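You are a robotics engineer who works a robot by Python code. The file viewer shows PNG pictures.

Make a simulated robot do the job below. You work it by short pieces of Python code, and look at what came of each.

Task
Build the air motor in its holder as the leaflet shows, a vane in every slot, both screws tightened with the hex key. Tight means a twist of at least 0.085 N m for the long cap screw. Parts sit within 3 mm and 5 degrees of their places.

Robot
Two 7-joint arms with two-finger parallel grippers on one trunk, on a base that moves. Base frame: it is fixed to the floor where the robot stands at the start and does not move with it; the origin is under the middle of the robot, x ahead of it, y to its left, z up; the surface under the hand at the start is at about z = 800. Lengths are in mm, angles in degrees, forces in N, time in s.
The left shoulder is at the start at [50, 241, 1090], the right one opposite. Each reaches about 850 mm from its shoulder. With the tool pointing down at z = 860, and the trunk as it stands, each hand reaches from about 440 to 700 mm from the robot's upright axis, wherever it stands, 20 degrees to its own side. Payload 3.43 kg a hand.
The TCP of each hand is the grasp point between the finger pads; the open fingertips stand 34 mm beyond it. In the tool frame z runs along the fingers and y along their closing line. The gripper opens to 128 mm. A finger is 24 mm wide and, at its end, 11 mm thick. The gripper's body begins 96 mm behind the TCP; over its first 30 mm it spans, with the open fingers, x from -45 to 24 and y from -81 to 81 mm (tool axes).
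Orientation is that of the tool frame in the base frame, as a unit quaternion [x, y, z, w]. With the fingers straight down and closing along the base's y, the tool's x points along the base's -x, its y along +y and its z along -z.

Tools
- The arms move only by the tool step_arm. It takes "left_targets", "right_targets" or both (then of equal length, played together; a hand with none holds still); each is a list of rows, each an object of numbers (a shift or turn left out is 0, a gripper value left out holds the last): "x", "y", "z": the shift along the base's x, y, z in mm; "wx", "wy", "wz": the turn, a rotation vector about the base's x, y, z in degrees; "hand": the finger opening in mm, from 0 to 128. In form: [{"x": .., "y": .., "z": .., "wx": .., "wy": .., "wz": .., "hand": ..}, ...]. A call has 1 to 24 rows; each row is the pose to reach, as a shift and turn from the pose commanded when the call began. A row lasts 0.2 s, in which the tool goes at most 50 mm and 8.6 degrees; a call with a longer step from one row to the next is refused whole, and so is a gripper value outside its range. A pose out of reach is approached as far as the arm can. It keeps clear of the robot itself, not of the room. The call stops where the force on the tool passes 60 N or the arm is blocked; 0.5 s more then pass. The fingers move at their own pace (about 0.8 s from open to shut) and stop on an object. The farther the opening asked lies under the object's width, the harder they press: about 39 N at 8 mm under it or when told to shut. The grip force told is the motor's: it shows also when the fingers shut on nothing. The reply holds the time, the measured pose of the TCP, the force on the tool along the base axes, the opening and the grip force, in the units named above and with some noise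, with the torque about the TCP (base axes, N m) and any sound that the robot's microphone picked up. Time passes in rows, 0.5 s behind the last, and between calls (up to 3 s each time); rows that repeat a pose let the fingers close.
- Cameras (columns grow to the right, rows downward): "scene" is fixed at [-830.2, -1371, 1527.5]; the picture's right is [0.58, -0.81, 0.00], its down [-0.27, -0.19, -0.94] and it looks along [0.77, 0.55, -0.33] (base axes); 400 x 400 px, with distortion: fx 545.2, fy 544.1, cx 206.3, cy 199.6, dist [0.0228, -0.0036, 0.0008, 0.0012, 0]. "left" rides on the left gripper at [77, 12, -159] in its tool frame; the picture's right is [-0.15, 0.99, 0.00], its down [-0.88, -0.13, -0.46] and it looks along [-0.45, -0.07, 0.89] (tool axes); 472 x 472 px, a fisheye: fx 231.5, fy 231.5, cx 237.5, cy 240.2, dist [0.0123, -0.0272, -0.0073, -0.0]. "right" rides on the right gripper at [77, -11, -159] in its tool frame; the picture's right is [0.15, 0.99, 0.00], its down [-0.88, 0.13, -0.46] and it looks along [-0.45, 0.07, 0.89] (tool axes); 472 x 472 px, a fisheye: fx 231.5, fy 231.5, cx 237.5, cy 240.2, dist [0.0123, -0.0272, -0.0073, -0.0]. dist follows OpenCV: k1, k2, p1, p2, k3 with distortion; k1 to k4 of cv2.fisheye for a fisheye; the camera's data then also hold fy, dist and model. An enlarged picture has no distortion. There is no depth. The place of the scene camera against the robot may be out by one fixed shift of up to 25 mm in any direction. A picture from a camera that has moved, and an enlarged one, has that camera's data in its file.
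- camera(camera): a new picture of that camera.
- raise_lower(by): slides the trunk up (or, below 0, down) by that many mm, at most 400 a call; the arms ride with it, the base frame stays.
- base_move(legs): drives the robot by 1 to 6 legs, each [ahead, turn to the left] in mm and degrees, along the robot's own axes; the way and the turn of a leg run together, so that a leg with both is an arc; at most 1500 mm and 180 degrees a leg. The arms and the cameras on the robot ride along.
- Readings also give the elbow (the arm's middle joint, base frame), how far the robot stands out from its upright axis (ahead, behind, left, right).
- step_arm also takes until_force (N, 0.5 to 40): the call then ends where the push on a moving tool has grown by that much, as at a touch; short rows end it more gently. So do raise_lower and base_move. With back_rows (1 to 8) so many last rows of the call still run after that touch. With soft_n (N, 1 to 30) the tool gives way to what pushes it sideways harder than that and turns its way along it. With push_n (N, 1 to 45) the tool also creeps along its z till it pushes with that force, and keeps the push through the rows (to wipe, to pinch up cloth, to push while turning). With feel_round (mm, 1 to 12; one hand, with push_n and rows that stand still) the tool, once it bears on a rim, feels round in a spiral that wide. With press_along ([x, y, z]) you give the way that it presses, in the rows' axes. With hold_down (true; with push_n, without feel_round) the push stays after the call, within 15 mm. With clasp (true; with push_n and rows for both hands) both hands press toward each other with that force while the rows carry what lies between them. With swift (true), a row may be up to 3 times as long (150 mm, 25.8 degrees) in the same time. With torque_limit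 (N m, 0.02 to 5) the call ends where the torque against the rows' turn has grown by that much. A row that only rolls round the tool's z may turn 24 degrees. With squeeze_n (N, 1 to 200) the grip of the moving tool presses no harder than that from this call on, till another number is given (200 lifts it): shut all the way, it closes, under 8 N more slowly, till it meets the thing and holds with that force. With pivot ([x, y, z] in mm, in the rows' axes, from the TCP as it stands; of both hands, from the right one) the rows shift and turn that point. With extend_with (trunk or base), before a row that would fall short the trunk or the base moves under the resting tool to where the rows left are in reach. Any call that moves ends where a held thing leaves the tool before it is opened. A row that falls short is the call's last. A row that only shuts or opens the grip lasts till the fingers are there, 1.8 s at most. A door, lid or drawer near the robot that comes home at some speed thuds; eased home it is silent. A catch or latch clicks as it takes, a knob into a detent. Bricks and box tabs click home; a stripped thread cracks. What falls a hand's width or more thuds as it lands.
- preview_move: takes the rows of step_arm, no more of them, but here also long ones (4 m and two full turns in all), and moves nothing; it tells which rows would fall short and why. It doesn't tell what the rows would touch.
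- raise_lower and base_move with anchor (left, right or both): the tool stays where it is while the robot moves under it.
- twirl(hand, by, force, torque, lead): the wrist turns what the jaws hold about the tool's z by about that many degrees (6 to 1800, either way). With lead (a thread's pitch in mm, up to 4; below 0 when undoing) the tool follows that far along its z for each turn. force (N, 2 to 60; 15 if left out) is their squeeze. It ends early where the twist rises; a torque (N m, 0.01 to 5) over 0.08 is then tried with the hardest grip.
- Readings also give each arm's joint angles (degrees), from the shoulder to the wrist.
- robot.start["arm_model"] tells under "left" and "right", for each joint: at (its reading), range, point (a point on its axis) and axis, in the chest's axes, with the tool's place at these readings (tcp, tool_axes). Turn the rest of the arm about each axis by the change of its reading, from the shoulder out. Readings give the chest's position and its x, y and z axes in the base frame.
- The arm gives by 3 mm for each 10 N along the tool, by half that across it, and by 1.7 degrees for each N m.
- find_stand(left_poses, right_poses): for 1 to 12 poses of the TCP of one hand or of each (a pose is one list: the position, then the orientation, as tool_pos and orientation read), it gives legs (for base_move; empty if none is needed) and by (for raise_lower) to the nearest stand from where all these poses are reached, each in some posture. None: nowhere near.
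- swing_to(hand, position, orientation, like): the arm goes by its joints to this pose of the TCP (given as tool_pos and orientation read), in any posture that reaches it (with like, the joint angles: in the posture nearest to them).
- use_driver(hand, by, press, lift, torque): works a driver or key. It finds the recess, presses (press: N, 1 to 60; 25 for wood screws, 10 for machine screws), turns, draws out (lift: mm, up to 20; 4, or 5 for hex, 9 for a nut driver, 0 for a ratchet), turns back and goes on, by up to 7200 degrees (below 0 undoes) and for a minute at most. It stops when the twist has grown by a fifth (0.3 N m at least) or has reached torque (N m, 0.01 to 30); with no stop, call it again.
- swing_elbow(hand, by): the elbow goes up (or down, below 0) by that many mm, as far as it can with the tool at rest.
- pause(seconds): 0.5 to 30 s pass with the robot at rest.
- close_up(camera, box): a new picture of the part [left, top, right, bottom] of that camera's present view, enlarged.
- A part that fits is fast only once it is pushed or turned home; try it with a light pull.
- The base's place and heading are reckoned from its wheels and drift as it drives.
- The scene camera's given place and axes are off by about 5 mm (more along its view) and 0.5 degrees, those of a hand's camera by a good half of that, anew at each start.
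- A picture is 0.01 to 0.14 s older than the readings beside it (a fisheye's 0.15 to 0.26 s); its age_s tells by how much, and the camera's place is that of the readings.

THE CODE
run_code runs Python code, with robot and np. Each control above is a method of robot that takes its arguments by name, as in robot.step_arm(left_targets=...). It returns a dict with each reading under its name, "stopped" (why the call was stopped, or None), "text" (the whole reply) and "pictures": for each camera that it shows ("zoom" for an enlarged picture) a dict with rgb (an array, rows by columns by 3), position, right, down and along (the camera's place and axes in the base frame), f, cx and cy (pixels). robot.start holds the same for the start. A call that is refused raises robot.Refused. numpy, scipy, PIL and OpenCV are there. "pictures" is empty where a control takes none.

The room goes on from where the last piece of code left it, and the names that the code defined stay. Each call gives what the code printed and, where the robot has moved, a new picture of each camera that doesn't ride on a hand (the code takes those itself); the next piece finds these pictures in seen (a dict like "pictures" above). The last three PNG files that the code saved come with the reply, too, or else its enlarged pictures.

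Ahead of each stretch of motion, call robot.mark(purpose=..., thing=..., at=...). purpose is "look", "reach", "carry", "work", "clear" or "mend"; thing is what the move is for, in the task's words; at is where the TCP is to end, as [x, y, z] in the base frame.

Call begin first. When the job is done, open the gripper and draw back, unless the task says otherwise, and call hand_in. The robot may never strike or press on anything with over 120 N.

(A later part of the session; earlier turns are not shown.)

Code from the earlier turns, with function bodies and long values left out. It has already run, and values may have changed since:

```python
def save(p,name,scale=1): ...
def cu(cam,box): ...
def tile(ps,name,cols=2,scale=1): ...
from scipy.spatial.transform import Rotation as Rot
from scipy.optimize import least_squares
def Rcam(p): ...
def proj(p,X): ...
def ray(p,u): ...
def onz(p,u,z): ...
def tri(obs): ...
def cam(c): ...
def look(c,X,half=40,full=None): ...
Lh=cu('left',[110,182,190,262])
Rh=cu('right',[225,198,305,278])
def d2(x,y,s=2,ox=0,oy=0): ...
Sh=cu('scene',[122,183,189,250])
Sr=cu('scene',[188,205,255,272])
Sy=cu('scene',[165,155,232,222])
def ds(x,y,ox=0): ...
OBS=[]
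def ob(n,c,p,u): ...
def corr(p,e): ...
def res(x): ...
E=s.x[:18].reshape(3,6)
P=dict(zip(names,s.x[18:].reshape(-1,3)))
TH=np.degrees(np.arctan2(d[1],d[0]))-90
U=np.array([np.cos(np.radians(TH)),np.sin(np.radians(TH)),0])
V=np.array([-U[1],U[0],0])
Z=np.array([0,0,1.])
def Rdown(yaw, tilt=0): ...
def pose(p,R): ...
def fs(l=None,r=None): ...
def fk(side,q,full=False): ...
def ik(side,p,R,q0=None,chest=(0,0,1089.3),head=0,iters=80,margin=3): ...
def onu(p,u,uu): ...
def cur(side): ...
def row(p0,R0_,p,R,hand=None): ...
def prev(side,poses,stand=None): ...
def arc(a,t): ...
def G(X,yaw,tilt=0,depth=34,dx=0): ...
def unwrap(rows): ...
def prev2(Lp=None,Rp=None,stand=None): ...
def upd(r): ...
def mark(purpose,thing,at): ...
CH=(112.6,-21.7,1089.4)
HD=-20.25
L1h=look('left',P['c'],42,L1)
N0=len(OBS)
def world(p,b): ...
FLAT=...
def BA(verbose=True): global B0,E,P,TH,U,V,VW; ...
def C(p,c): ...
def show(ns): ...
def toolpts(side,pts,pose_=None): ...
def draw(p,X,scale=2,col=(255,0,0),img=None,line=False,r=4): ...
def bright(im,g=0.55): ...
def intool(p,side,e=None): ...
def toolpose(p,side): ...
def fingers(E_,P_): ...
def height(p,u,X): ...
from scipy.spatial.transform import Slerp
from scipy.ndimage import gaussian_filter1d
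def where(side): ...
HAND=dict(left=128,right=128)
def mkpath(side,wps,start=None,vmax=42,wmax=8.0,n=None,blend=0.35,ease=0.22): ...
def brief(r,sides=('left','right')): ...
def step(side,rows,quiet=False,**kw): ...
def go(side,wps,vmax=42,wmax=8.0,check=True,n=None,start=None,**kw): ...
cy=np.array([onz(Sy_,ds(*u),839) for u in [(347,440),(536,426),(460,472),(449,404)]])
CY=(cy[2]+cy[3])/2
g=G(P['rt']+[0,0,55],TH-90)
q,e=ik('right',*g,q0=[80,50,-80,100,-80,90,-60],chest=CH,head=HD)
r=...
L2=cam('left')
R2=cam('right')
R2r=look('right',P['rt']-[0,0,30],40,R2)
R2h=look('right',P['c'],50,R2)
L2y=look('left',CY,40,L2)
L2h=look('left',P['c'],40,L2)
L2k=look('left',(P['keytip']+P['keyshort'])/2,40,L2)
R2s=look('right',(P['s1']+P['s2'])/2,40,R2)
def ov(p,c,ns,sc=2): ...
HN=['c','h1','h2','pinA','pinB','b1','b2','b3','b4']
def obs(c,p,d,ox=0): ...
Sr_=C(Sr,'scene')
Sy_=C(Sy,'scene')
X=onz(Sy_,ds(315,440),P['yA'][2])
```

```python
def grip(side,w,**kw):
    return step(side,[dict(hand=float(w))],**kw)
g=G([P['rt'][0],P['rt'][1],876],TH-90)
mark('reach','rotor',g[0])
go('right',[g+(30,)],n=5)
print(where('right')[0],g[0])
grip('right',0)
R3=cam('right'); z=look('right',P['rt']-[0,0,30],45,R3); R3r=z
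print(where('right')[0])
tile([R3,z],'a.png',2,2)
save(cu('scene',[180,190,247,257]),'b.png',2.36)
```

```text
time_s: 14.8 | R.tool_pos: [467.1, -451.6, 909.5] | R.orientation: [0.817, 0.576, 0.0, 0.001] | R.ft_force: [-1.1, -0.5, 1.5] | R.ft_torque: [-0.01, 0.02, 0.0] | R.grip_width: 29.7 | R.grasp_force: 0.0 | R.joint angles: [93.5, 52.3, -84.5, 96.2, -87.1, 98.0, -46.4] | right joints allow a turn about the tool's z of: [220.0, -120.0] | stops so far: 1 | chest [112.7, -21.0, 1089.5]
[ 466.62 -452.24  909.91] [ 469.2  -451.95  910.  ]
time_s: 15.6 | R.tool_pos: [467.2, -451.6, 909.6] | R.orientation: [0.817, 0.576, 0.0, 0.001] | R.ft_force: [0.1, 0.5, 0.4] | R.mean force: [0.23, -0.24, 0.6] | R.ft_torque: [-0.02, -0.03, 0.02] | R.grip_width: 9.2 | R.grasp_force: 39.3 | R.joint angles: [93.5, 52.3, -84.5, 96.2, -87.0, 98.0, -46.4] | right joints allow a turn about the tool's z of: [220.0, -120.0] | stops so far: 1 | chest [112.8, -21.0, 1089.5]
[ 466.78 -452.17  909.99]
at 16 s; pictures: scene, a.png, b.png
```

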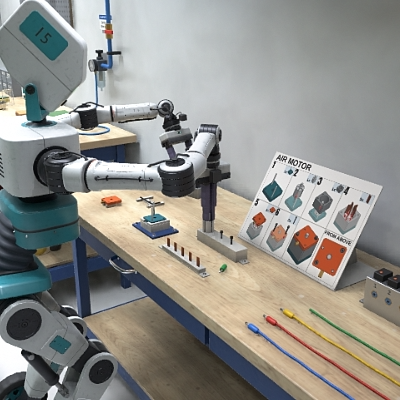

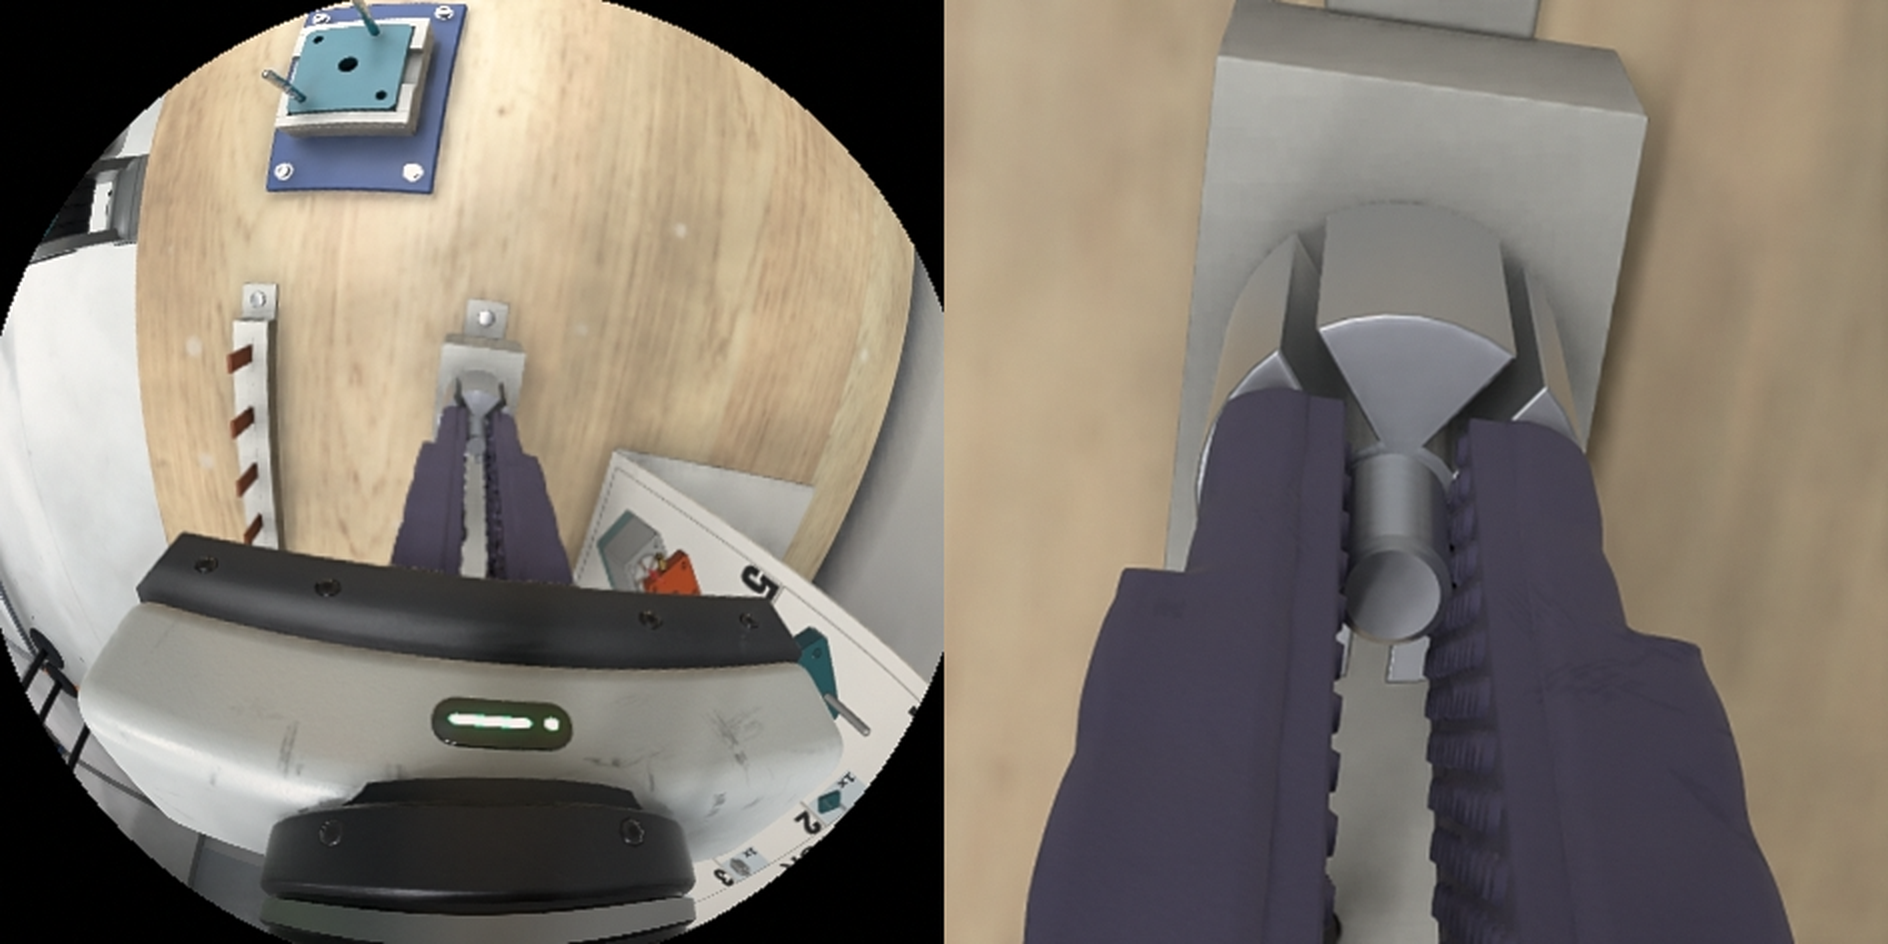

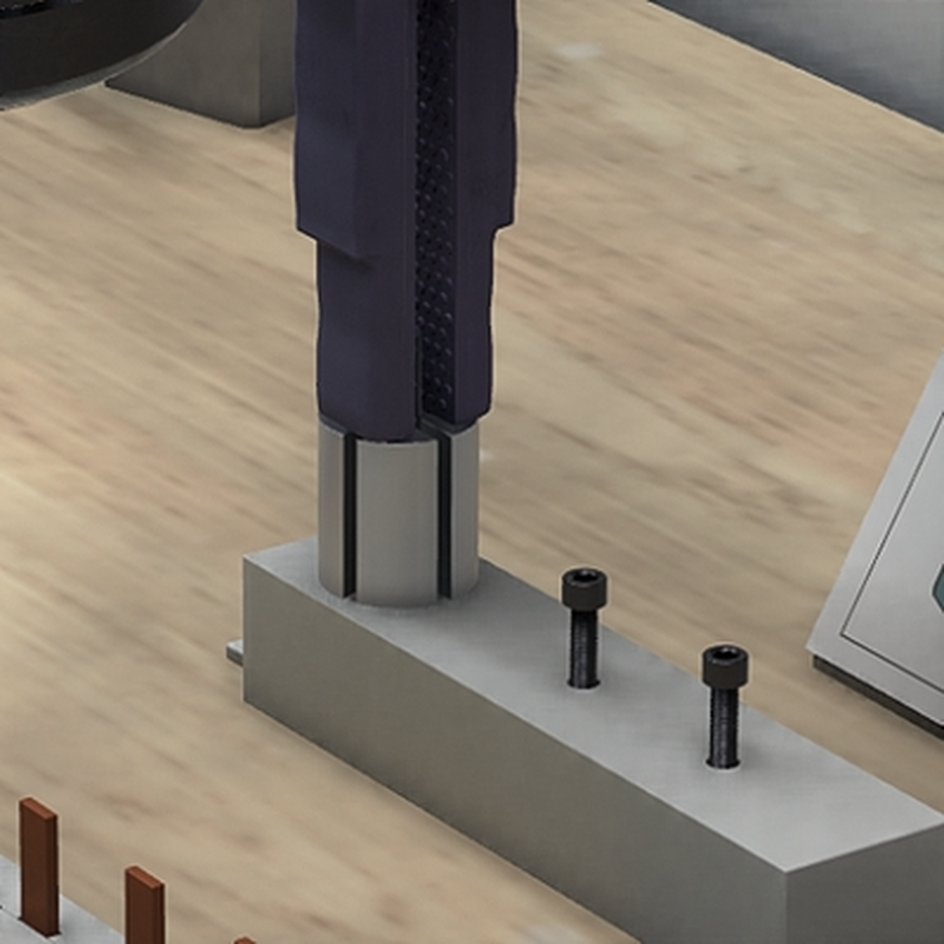

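```python
obs('right',R3r,dict(rc1=(1219,56),rc2=(1647,118)),944)
p0,Ra=where('right'); Rg=Rdown(TH-90)
tgt=np.array([P['c'][0],P['c'][1],910+6.3+20])
mark('carry','rotor',tgt)
go('right',[(p0+[0,0,35],Rg),(p0+[-3,25,78],Rg),(tgt+[0,0,55],Rg),(tgt,Rg)],vmax=35)
print(where('right')[0],tgt)
def circ(c,r,n=73,R=None):
    a=np.linspace(0,2*np.pi,n); X=np.c_[r*np.cos(a),r*np.sin(a),0*a]
    return (X if R is None else R.apply(X))+c
R4=cam('right'); R4h=look('right',P['c']+[0,0,20],48,R4)
Sx=cu('scene',[122,170,189,237]); L4h=look('left',P['c']+[0,0,15],22)
tile([ov(R4h,'right',HN),ov(L4h,'left',HN)],'a.png'); save(ov(Sx,'scene',HN,3),'b.png')
```

```text
time_s: 18.3 | R.tool_pos: [445.0, -252.7, 936.8] | R.orientation: [0.814, 0.58, -0.001, 0.0] | R.ft_force: [-0.5, -1.2, 2.0] | R.ft_torque: [-0.08, 0.06, -0.01] | R.grip_width: 8.9 | R.grasp_force: 39.0 | R.joint angles: [101.6, 32.5, -87.3, 111.0, -77.7, 94.9, -11.9] | right joints allow a turn about the tool's z of: [210.0, -160.0] | stops so far: 1 | chest [112.5, -21.0, 1089.6]
[ 445.48 -253.37  937.49] [ 443.77 -251.97  936.3 ]
at 18 s; pictures: scene, a.png, b.png
```

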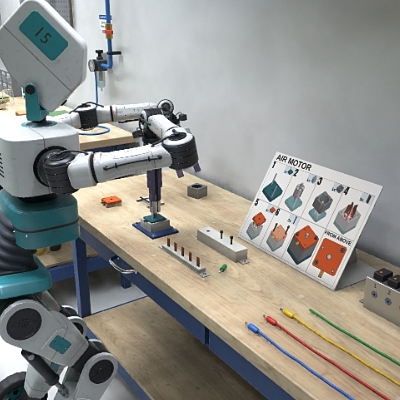

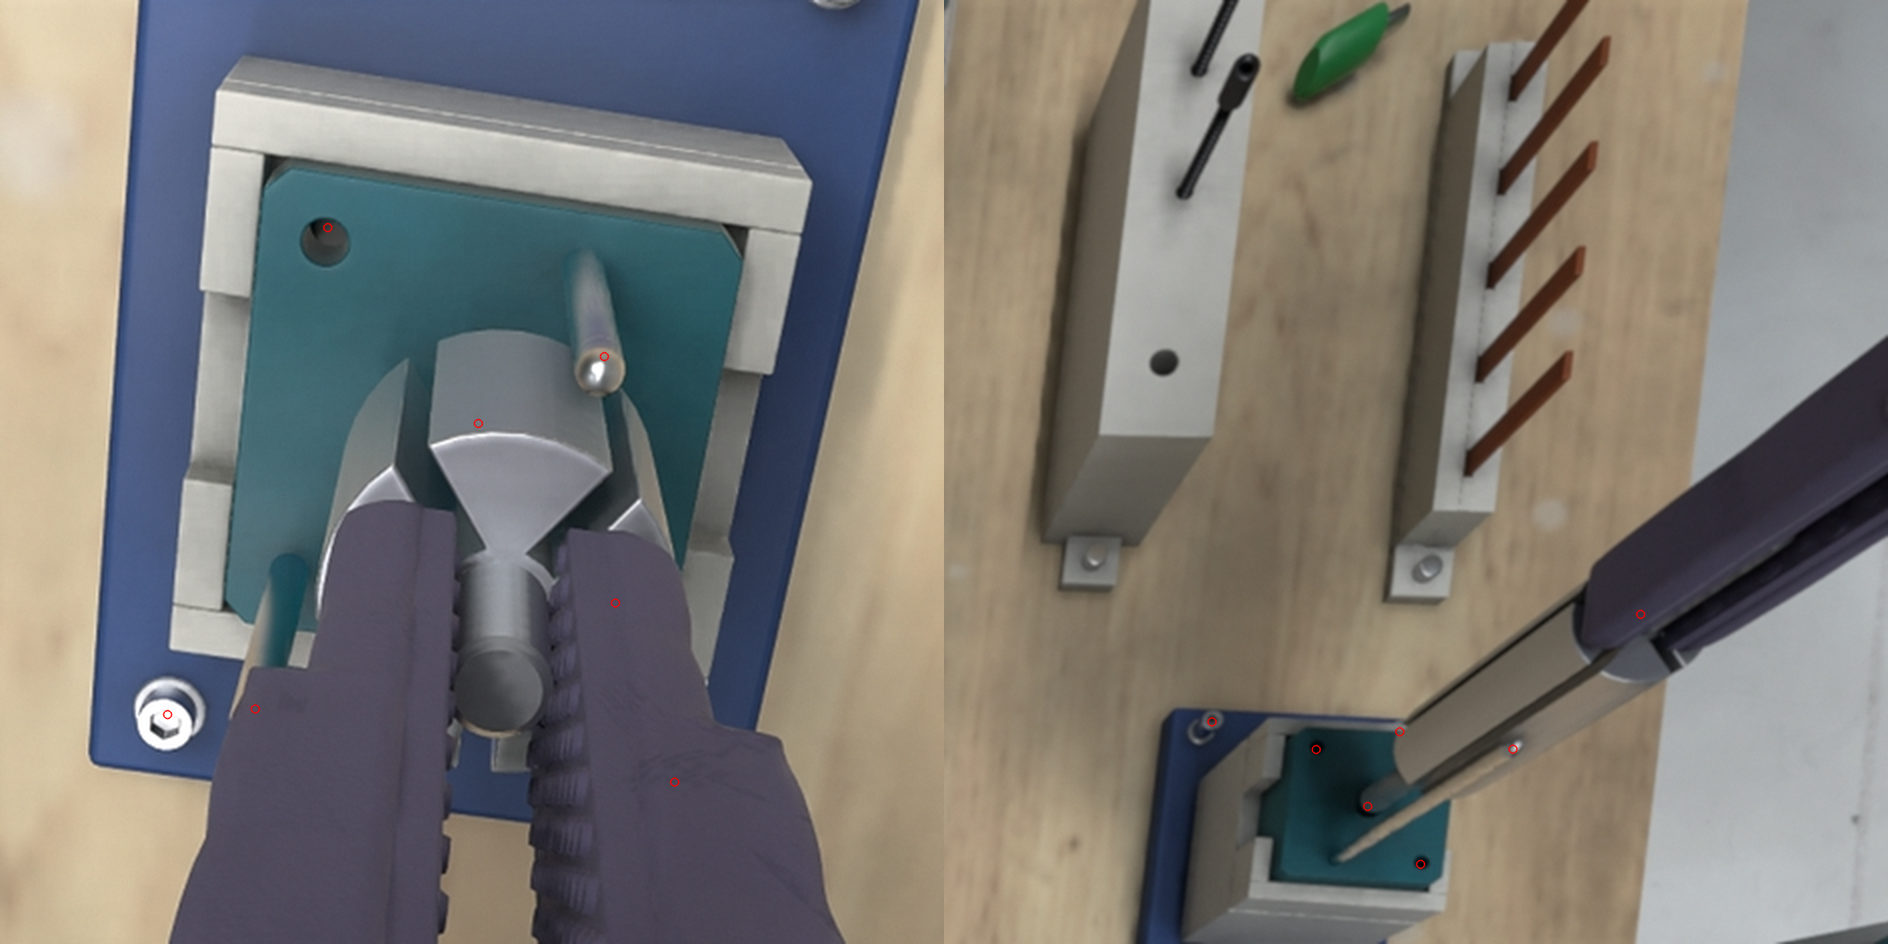

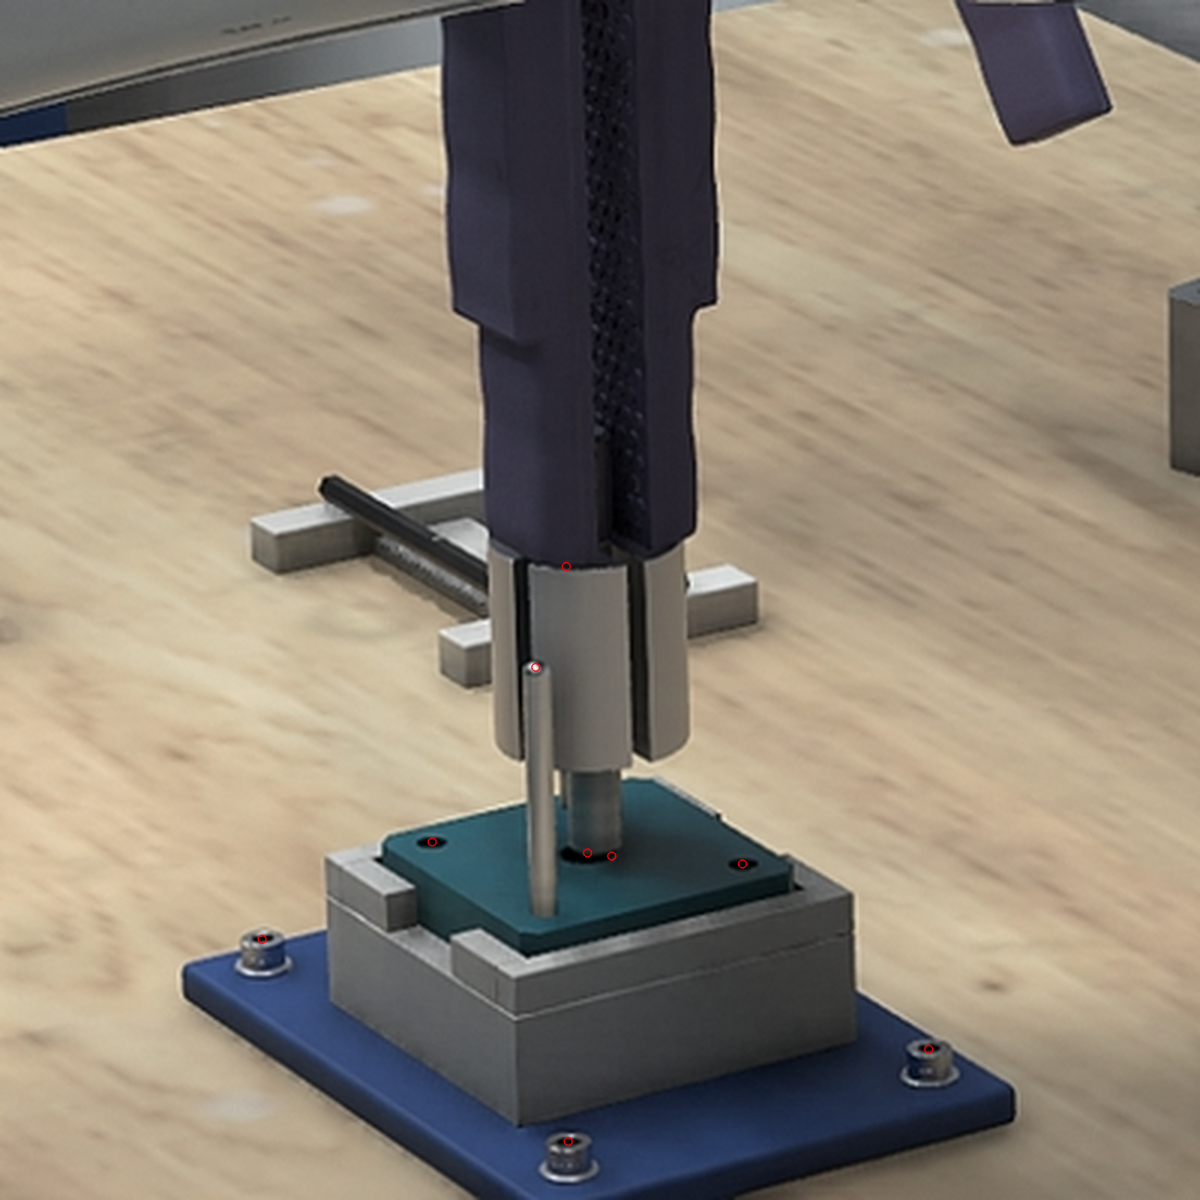

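```python
obs('right',R4h,dict(h1=(325,242),pinB=(600,371),b1=(165,725)))
VS=np.array([.8,.8,.8,.08,.08,.08])
# holder rim corners
obs('right',R4h,dict(o1=(217,90),oB=(812,182),oA=(170,648)))
obs('left',L1h,dict(oA=(263,328),o1=(677,257),oB=(745,663),o2=(361,724)))
ins=[]
for n,c,p,u in [('oA','right',Rh,d2(1320,279,ox=944)),('o1','right',Rh,d2(1632,434,ox=944)),('o2','right',Rh,d2(1147,565,ox=944)),('oB','right',Rh,d2(1447,703,ox=944)),('oA','left',Lh,d2(312,304)),('o1','left',Lh,d2(691,373)),('o2','left',Lh,d2(323,634)),('oA','scene',Sh,ds(407,587)),('o1','scene',Sh,ds(256,489)),('o2','scene',Sh,ds(671,518))]:
    ins.append((n,c,{k:v for k,v in p.items() if k!='rgb'},u))
OBS[0:0]=ins; N0+=len(ins); FLAT.append(['oA','oB','o1','o2'])
BA(); show(HN+['oA','oB','o1','o2','v1','rt'])
def reg(p,side,d,ox=0,sc=2,sp=1.5,sr=.1,pts=None):
    q=C(p,side); X=np.array([(pts or P)[n] for n in d]); u=np.array([d2(*v,s=sc,ox=ox) for v in d.values()])
    s=least_squares(lambda e:np.r_[(np.atleast_2d(proj(corr(q,e),X))-u).ravel()/.6,e[:3]/sp,e[3:]/sr],np.zeros(6))
    print('reg',s.x,'res',abs(s.fun[:-6]).max()*.6); return corr(q,s.x)
def truetool(q,side):
    t=intool(q,side); R=Rot.from_matrix(Rcam(q).T@Rcam(t)); return q['position']-R.apply(t['position']),R
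def rel(X): d=np.array(X)-P['c']; return np.array([d@U,d@V,d[...,2]]).T
def W(u,v,z=0): return P['c']+u*U+v*V+z*Z
q=reg(R4h,'right',dict(h1=(325,242),pinB=(600,371),b1=(165,725),o1=(217,90),oB=(812,182),oA=(170,648)))
tp,tR=truetool(q,'right'); print('tool',rel(tp),tR.apply([0,0,1]))
zb=P['c'][2]+21
print('shaft top',rel(onz(q,d2(498,692),zb+59.5)))
for u in [(431,447),(612,471),(393,466),(641,501)]: X=rel(onz(q,d2(*u),zb+39.7)); print('top',X)
for u in [(438,342),(408,358)]: X=rel(onz(q,d2(*u),zb)); print('bot',X)
c=onz(q,d2(498,692),zb+59.5)
im=draw(q,circ([c[0],c[1],zb],18),line=True); im=draw(q,circ([c[0],c[1],zb+39.7],18),img=im,line=True,col=(0,255,0)); save(im,'a.png')
```

```text
[[-0.67 14.43 10.08 -0.42  0.12 -0.17]
 [-1.35  0.81  4.51 -0.08 -0.11  0.08]
 [ 0.37  2.13 -2.2  -0.03 -0.14  0.09]] 
sd [0.39 0.46 1.09 0.08 0.08 0.08 0.38 0.46 1.03 0.07 0.08 0.08] 
B0 [0.68 0.   0.31] rms 0.5855549981543173 TH -19.187674569824765
c [ 443.22 -251.9   839.05] rel [0. 0.]
h1 [ 430.25 -225.06  839.06] rel [-21.07  21.08]
h2 [ 456.04 -278.55  839.08] rel [ 20.86 -20.96]
pinA [ 416.35 -264.63  886.81] rel [-21.2  -20.86]
pinB [ 459.92 -233.89  886.81] rel [ 9.85 22.5 ]
b1 [ 388.19 -294.1   810.92] rel [-38.11 -57.95]
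b2 [ 426.37 -184.45  810.91] rel [-38.08  58.16]
b3 [ 459.71 -319.25  810.9 ] rel [ 37.71 -58.2 ]
b4 [ 497.77 -209.66  810.9 ] rel [37.64 57.82]
oA [ 397.68 -273.85  834.73] rel [-35.79 -35.71]
oB [ 488.79 -229.85  834.8 ] rel [35.79 35.8 ]
o1 [ 421.31 -206.14  834.78] rel [-35.73  36.01]
o2 [ 465.34 -297.27  834.82] rel [ 35.8  -35.59]
v1 [ 339.85 -395.78  839.83] rel [ -50.34 -169.87]
rt [ 468.73 -451.98  891.97] rel [  89.85 -180.58]
reg [-0.4  -0.51 -0.95  0.06  0.03 -0.04] res 0.556174049511128
tool [ 2.44  0.14 99.27] [ 0. -0. -1.]
shaft top [ 2.69  0.33 80.5 ]
top [-6.1  16.28 60.7 ]
top [11.51 16.44 60.7 ]
top [-9.48 13.89 60.7 ]
top [14.81 13.88 60.7 ]
bot [-6.31 16.45 21.  ]
bot [-9.42 14.16 21.  ]
at 18 s; pictures: a.png
```

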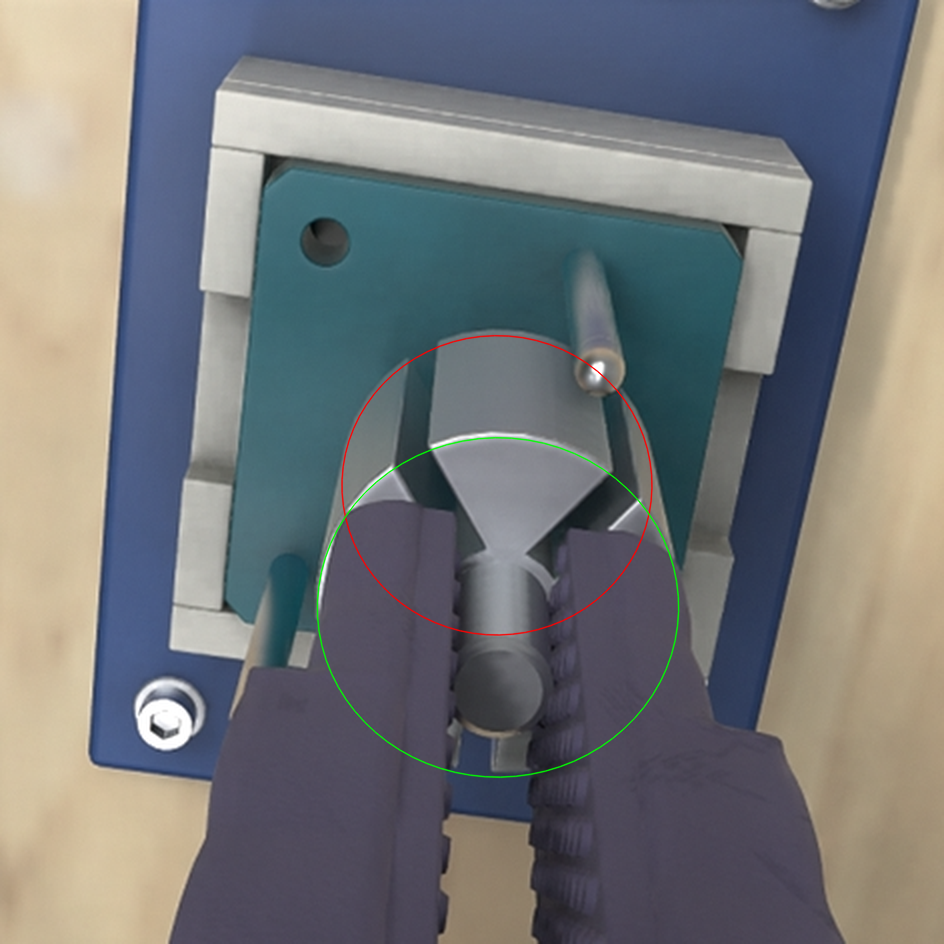

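```python
def sh(du=0,dv=0,dz=0,wz=0,**k):
    d=du*U+dv*V; return dict(x=float(d[0]),y=float(d[1]),z=float(dz),wz=float(wz),**k)
mark('carry','rotor',W(0,0,78))
step('right',[sh(-2.4,-1.0,0)])
R5h=look('right',P['c']+[0,0,20],48); Sx=cu('scene',[122,170,189,237])
from scipy.ndimage import map_coordinates, gaussian_filter
def seg(a,b,n=20): return np.linspace(a,b,n)
def edges(p,q,curves,w=5,sig=.8):
    im=np.stack([gaussian_filter(p['rgb'][...,k].astype(float),sig) for k in range(3)],-1); out=[]
    for ci_,X in enumerate(curves):
        u=proj(q,X); t=np.gradient(u,axis=0); t/=np.linalg.norm(t,axis=1)[:,None]; nn=np.c_[-t[:,1],t[:,0]]
        ss=np.arange(-w-1,w+1.01,.25)
        for i in range(len(X)):
            pp=u[i]+ss[:,None]*nn[i]
            if pp.min()<1 or pp.max()>im.shape[0]-2: continue
            prof=np.array([np.mean([map_coordinates(im[...,k],(pp+o*t[i])[:,::-1].T,order=1) for o in (-1,0,1)],0) for k in range(3)])
            g=np.linalg.norm(gaussian_filter1d(prof,2,axis=1,order=1),axis=0)*4; j=np.argmax(g[4:-4])+4
            if g[j]<5 or j in (4,len(ss)-5): continue
            dj=(g[j-1]-g[j+1])/(2*(g[j-1]-2*g[j]+g[j+1])-1e-9)
            out.append((ci_,i,u[i]+(ss[j]+dj*.25)*nn[i],nn[i]))
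    return out
def efit(p,model,x0,prior,ws=(10,4,2),name=''):
    # model(x) -> (camera, curves)
    x=np.array(x0,float)
    for w in ws:
        q,cv_=model(x); ed=edges(p,q,cv_,w); off=np.r_[0,np.cumsum([len(c) for c in cv_])]
        idx=np.array([off[e[0]]+e[1] for e in ed]); uu=np.array([e[2] for e in ed]); nn=np.array([e[3] for e in ed])
        def f(x):
            q,cv_=model(x); r=((proj(q,np.vstack(cv_)[idx])-uu)*nn).sum(1); s_=max(.5,w/5)
            return np.r_[np.sign(r)*np.sqrt(np.log1p((r/s_)**2))*.6,(x-x0)/prior]
        s=least_squares(f,x); x=s.x
    q,cv_=model(x); r=((proj(q,np.vstack(cv_)[idx])-uu)*nn).sum(1)
    print('fit',name,x,'inl',int((abs(r)<.8).sum()),'/',off[-1],'med',round(np.median(abs(r)),2)); return x
# blue plate outline and holder rim in the holder frame
q1=corr(L1h,E[1]+VW[('left',tuple(L1h['position']))])
zpl=height(C(Sh,'scene'),ds(446,738),P['b1'])-1.0; print('plate z',zpl)
print(rel([onz(q1,d2(*u),zpl) for u in [(95,257),(855,121),(927,653),(236,764)]]))
def rect(hu,hv,z,cu_=0,cv_=0,m=4,n=16):
    return [seg(W(cu_+s*hu,cv_-hv+m,z),W(cu_+s*hu,cv_+hv-m,z),n) for s in (-1,1)]+[seg(W(cu_-hu+m,cv_+s*hv,z),W(cu_+hu-m,cv_+s*hv,z),n) for s in (-1,1)]
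def drawc(q,curves,sc=2,col=(255,0,0),img=None):
    for X in curves: img=draw(q,X,sc,col,img,True)
    return img
q=C(R5h,'right'); im=draw(q,[P[n] for n in HN+['oA','oB','o1','o2']]); save(im,'a.png'); save(ov(Sx,'scene',HN,3)[500:1000,350:850],'b.png',2)
```

```text
time_s: 18.8 | R.tool_pos: [443.9, -251.5, 937.0] | R.orientation: [0.815, 0.58, 0.002, 0.002] | R.ft_force: [1.3, 0.2, 1.6] | R.ft_torque: [0.04, -0.16, 0.0] | R.grip_width: 8.9 | R.grasp_force: 39.1 | R.joint angles: [101.6, 32.9, -87.2, 111.7, -77.9, 94.7, -11.6] | right joints allow a turn about the tool's z of: [210.0, -160.0] | stops so far: 1 | chest [112.8, -21.0, 1089.5]
plate z 803.8651976977511
[[-48.69 -69.45 -35.19]
 [-48.87  69.71 -35.19]
 [ 49.42  69.81 -35.19]
 [ 49.57 -69.53 -35.19]]
at 19 s; pictures: scene, a.png, b.png
```

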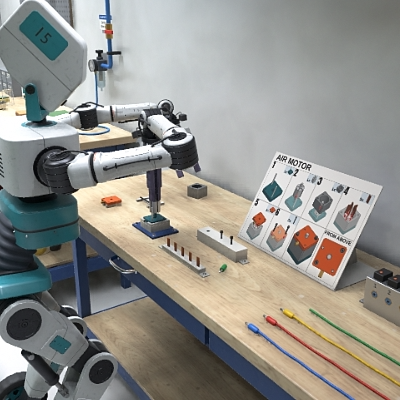

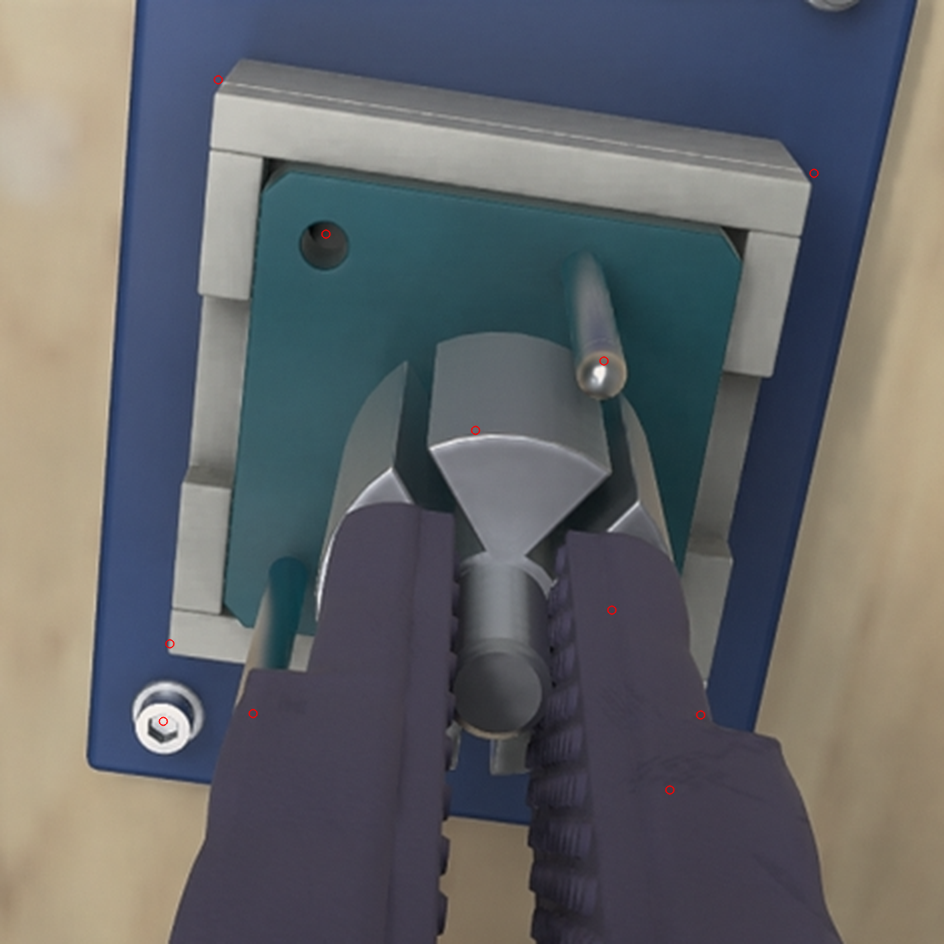

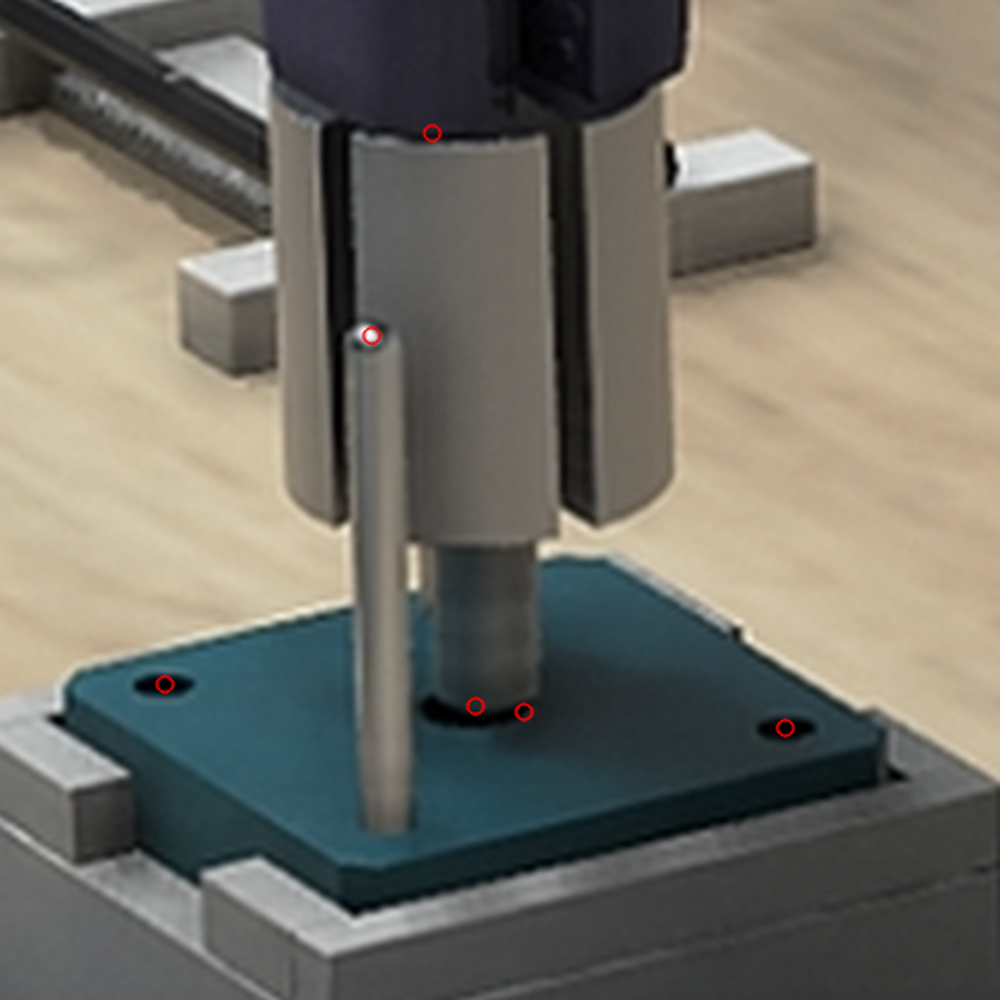

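```python
R6=cam('right'); print(R6['age_s'],R6['position'],R5h['position'],R5h['age_s'],R4h['position'],R4h['age_s'])
R6h=look('right',P['c']+[0,0,20],48); Sx=cu('scene',[122,170,189,237])
print(R4h['cx'],R4h['cy'],R5h['cx'],R5h['cy'],R6h['cx'],R6h['cy'])
q=C(R6h,'right'); im=draw(q,[P[n] for n in HN+['oA','oB','o1','o2']]); save(im,'a.png'); save(ov(Sx,'scene',HN,3)[500:1000,350:850],'b.png',2)
print(rel(toolpose(R4h,'right')[0]),rel(toolpose(R5h,'right')[0]),rel(toolpose(R6h,'right')[0]))
```

```text
0.168 [ 457.9 -177.5 1096.6] [ 457.9 -177.5 1096.6] 0.168 [ 459.8 -176.5 1096.5] 0.167
244.8 423.4 244.4 424.4 244.4 424.4
[ 2.9  -0.86 98.73] [ 2.15 -1.68 98.53] [ 2.15 -1.68 98.53]
at 19 s; pictures: a.png, b.png
```

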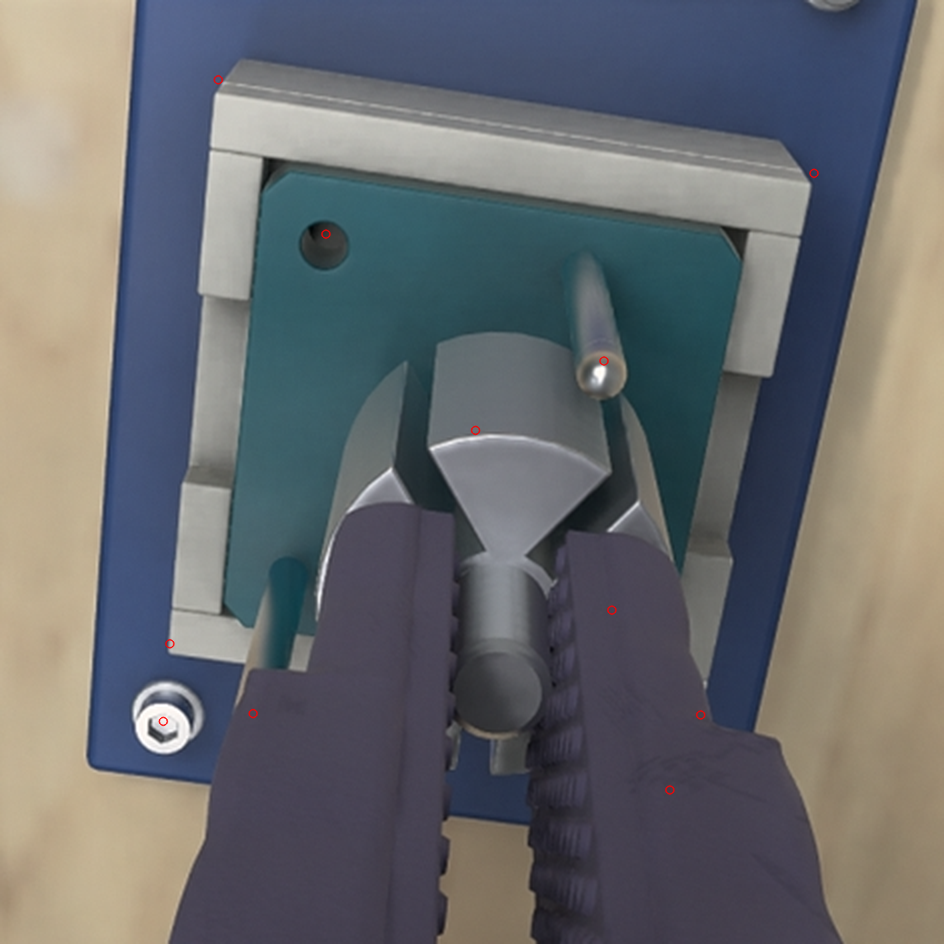

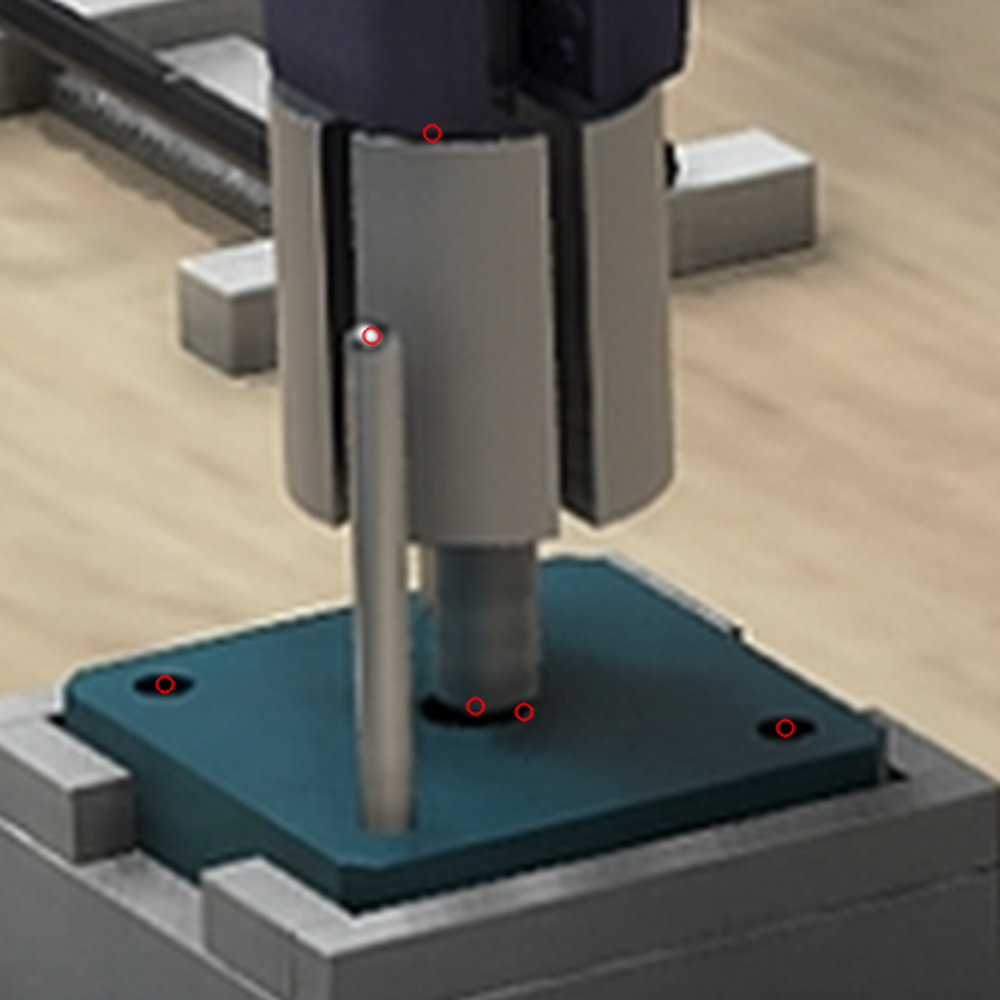

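```python
def settle(side,t=.5,quiet=False):
    r=upd(robot.pause(seconds=t))
    if not quiet: brief(r,(side,))
    return r
settle('right')
R6h=look('right',P['c']+[0,0,20],48); Sx=cu('scene',[122,170,189,237])
q=C(R6h,'right'); im=draw(q,[P[n] for n in HN+['oA','oB','o1','o2']]); save(im,'a.png'); save(ov(Sx,'scene',HN,3)[500:1000,350:850],'b.png',2)
print(rel(toolpose(R6h,'right')[0]))
```

```text
time_s: 19.3 | R.tool_pos: [443.7, -251.5, 937.0] | R.orientation: [0.815, 0.58, 0.002, 0.002] | R.ft_force: [1.7, -0.4, 2.4] | R.mean force: [1.65, 0.12, 2.24] | R.ft_torque: [0.01, -0.19, 0.0] | R.grip_width: 8.9 | R.grasp_force: 39.3 | R.joint angles: [101.6, 32.9, -87.2, 111.7, -77.8, 94.7, -11.6] | stops so far: 1 | chest [112.8, -21.0, 1089.5]
[ 1.97 -1.75 98.54]
at 19 s; pictures: scene, a.png, b.png
```

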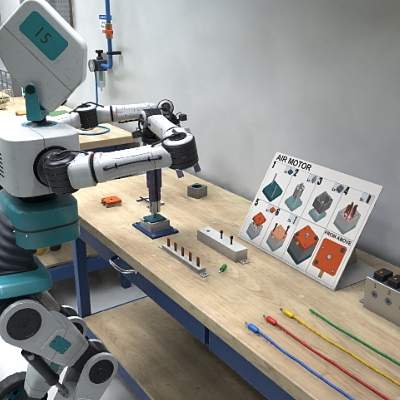

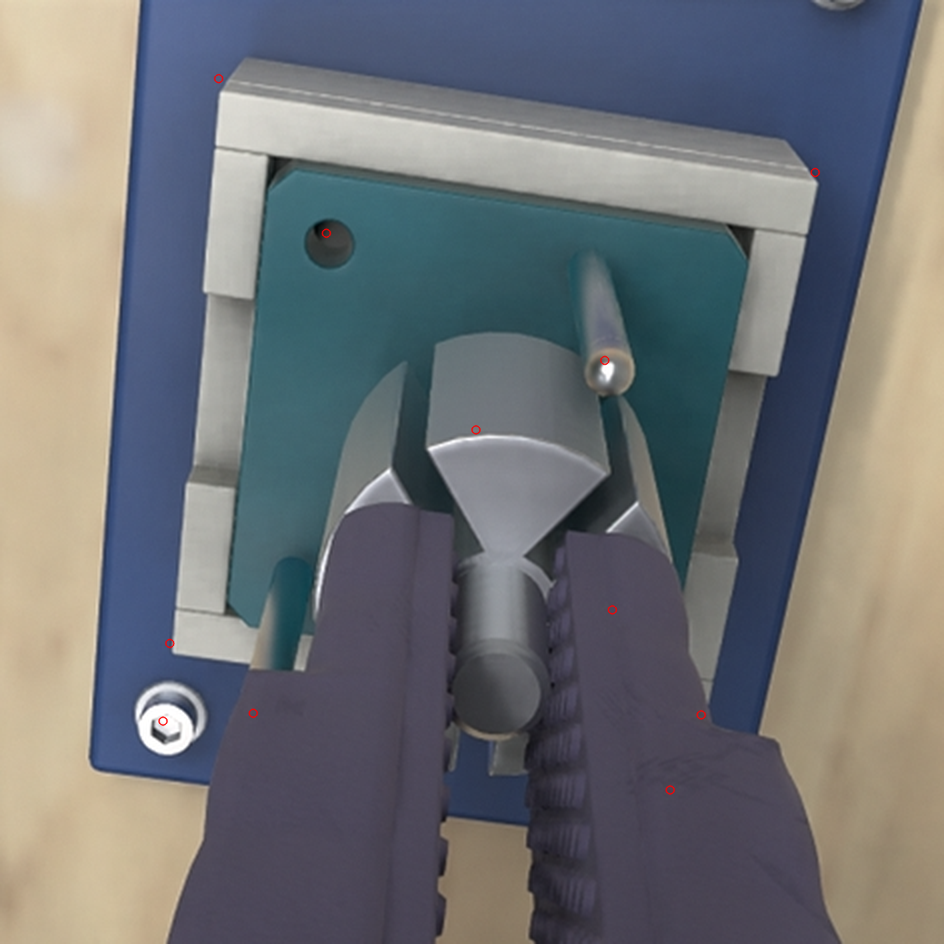

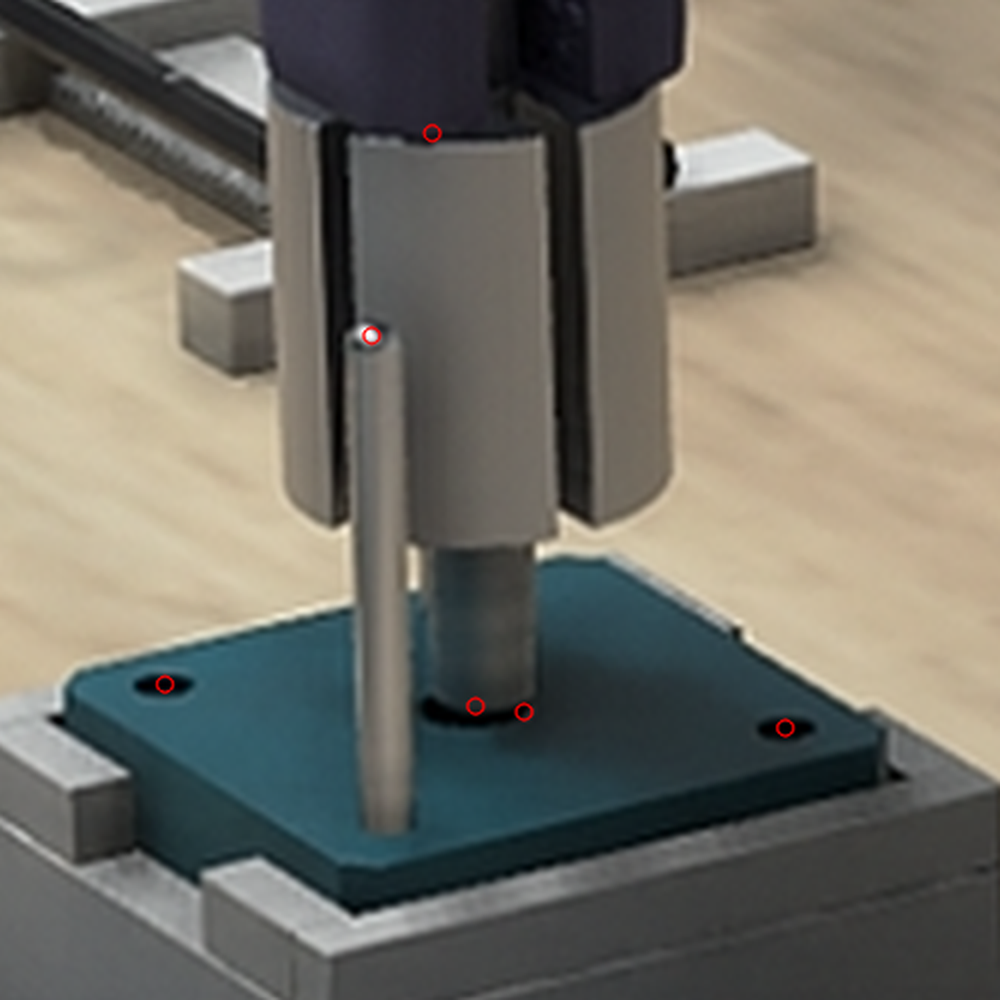

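```python
mark('mend','rotor',W(0,0,101))
step('right',[sh(0,0,3)],quiet=True); settle('right')
def holder_curves(plate=True):
    zr=P['oA'][2]-P['c'][2]
    cv_=[seg(W(-32,35.9,zr),W(32,35.9,zr),20),seg(W(-32,-35.65,zr),W(32,-35.65,zr),20)]
    for s in (-1,1):
        for t in (-1,1): cv_.append(seg(W(35.8*s,15*t,zr),W(35.8*s,33*t,zr),10))
    if plate: cv_+=[circ(P['h1'],3,17),circ(P['h2'],3,17)]
    return cv_
R6h=look('right',P['c']+[0,0,20],48); Sx=cu('scene',[122,170,189,237])
q0=C(R6h,'right'); HC=holder_curves()
x=efit(R6h,lambda x:(corr(q0,x),HC),np.zeros(6),np.array([1.5,1.5,1.5,.1,.1,.1]))
q=corr(q0,x); tp,tR=truetool(q,'right'); print('tool',rel(tp),'tip',rel(tp+tR.apply([0,0,99])))
im=drawc(q,HC+[circ(W(0,0,22.5),18)]); im=draw(q,[P[n] for n in HN],img=im); save(im,'a.png'); save(ov(Sx,'scene',HN,3)[500:1000,350:850],'b.png',2)
```

```text
time_s: 20.4 | R.tool_pos: [443.0, -253.5, 937.9] | R.orientation: [0.815, 0.58, -0.002, 0.0] | R.ft_force: [-0.2, -0.2, -3.3] | R.mean force: [0.16, 0.23, -2.94] | R.ft_torque: [0.05, -0.01, 0.01] | R.grip_width: 8.9 | R.grasp_force: 38.7 | R.joint angles: [101.7, 32.8, -87.2, 111.5, -77.4, 95.1, -11.6] | stops so far: 1 | chest [112.9, -21.1, 1089.5]
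fit  [-0.88 -0.56  0.96  0.   -0.   -0.02] inl 79 / 114 med 0.11
tool [ 0.07 -1.   98.51] tip [-0.01 -1.24 -0.48]
at 20 s; pictures: scene, a.png, b.png
```

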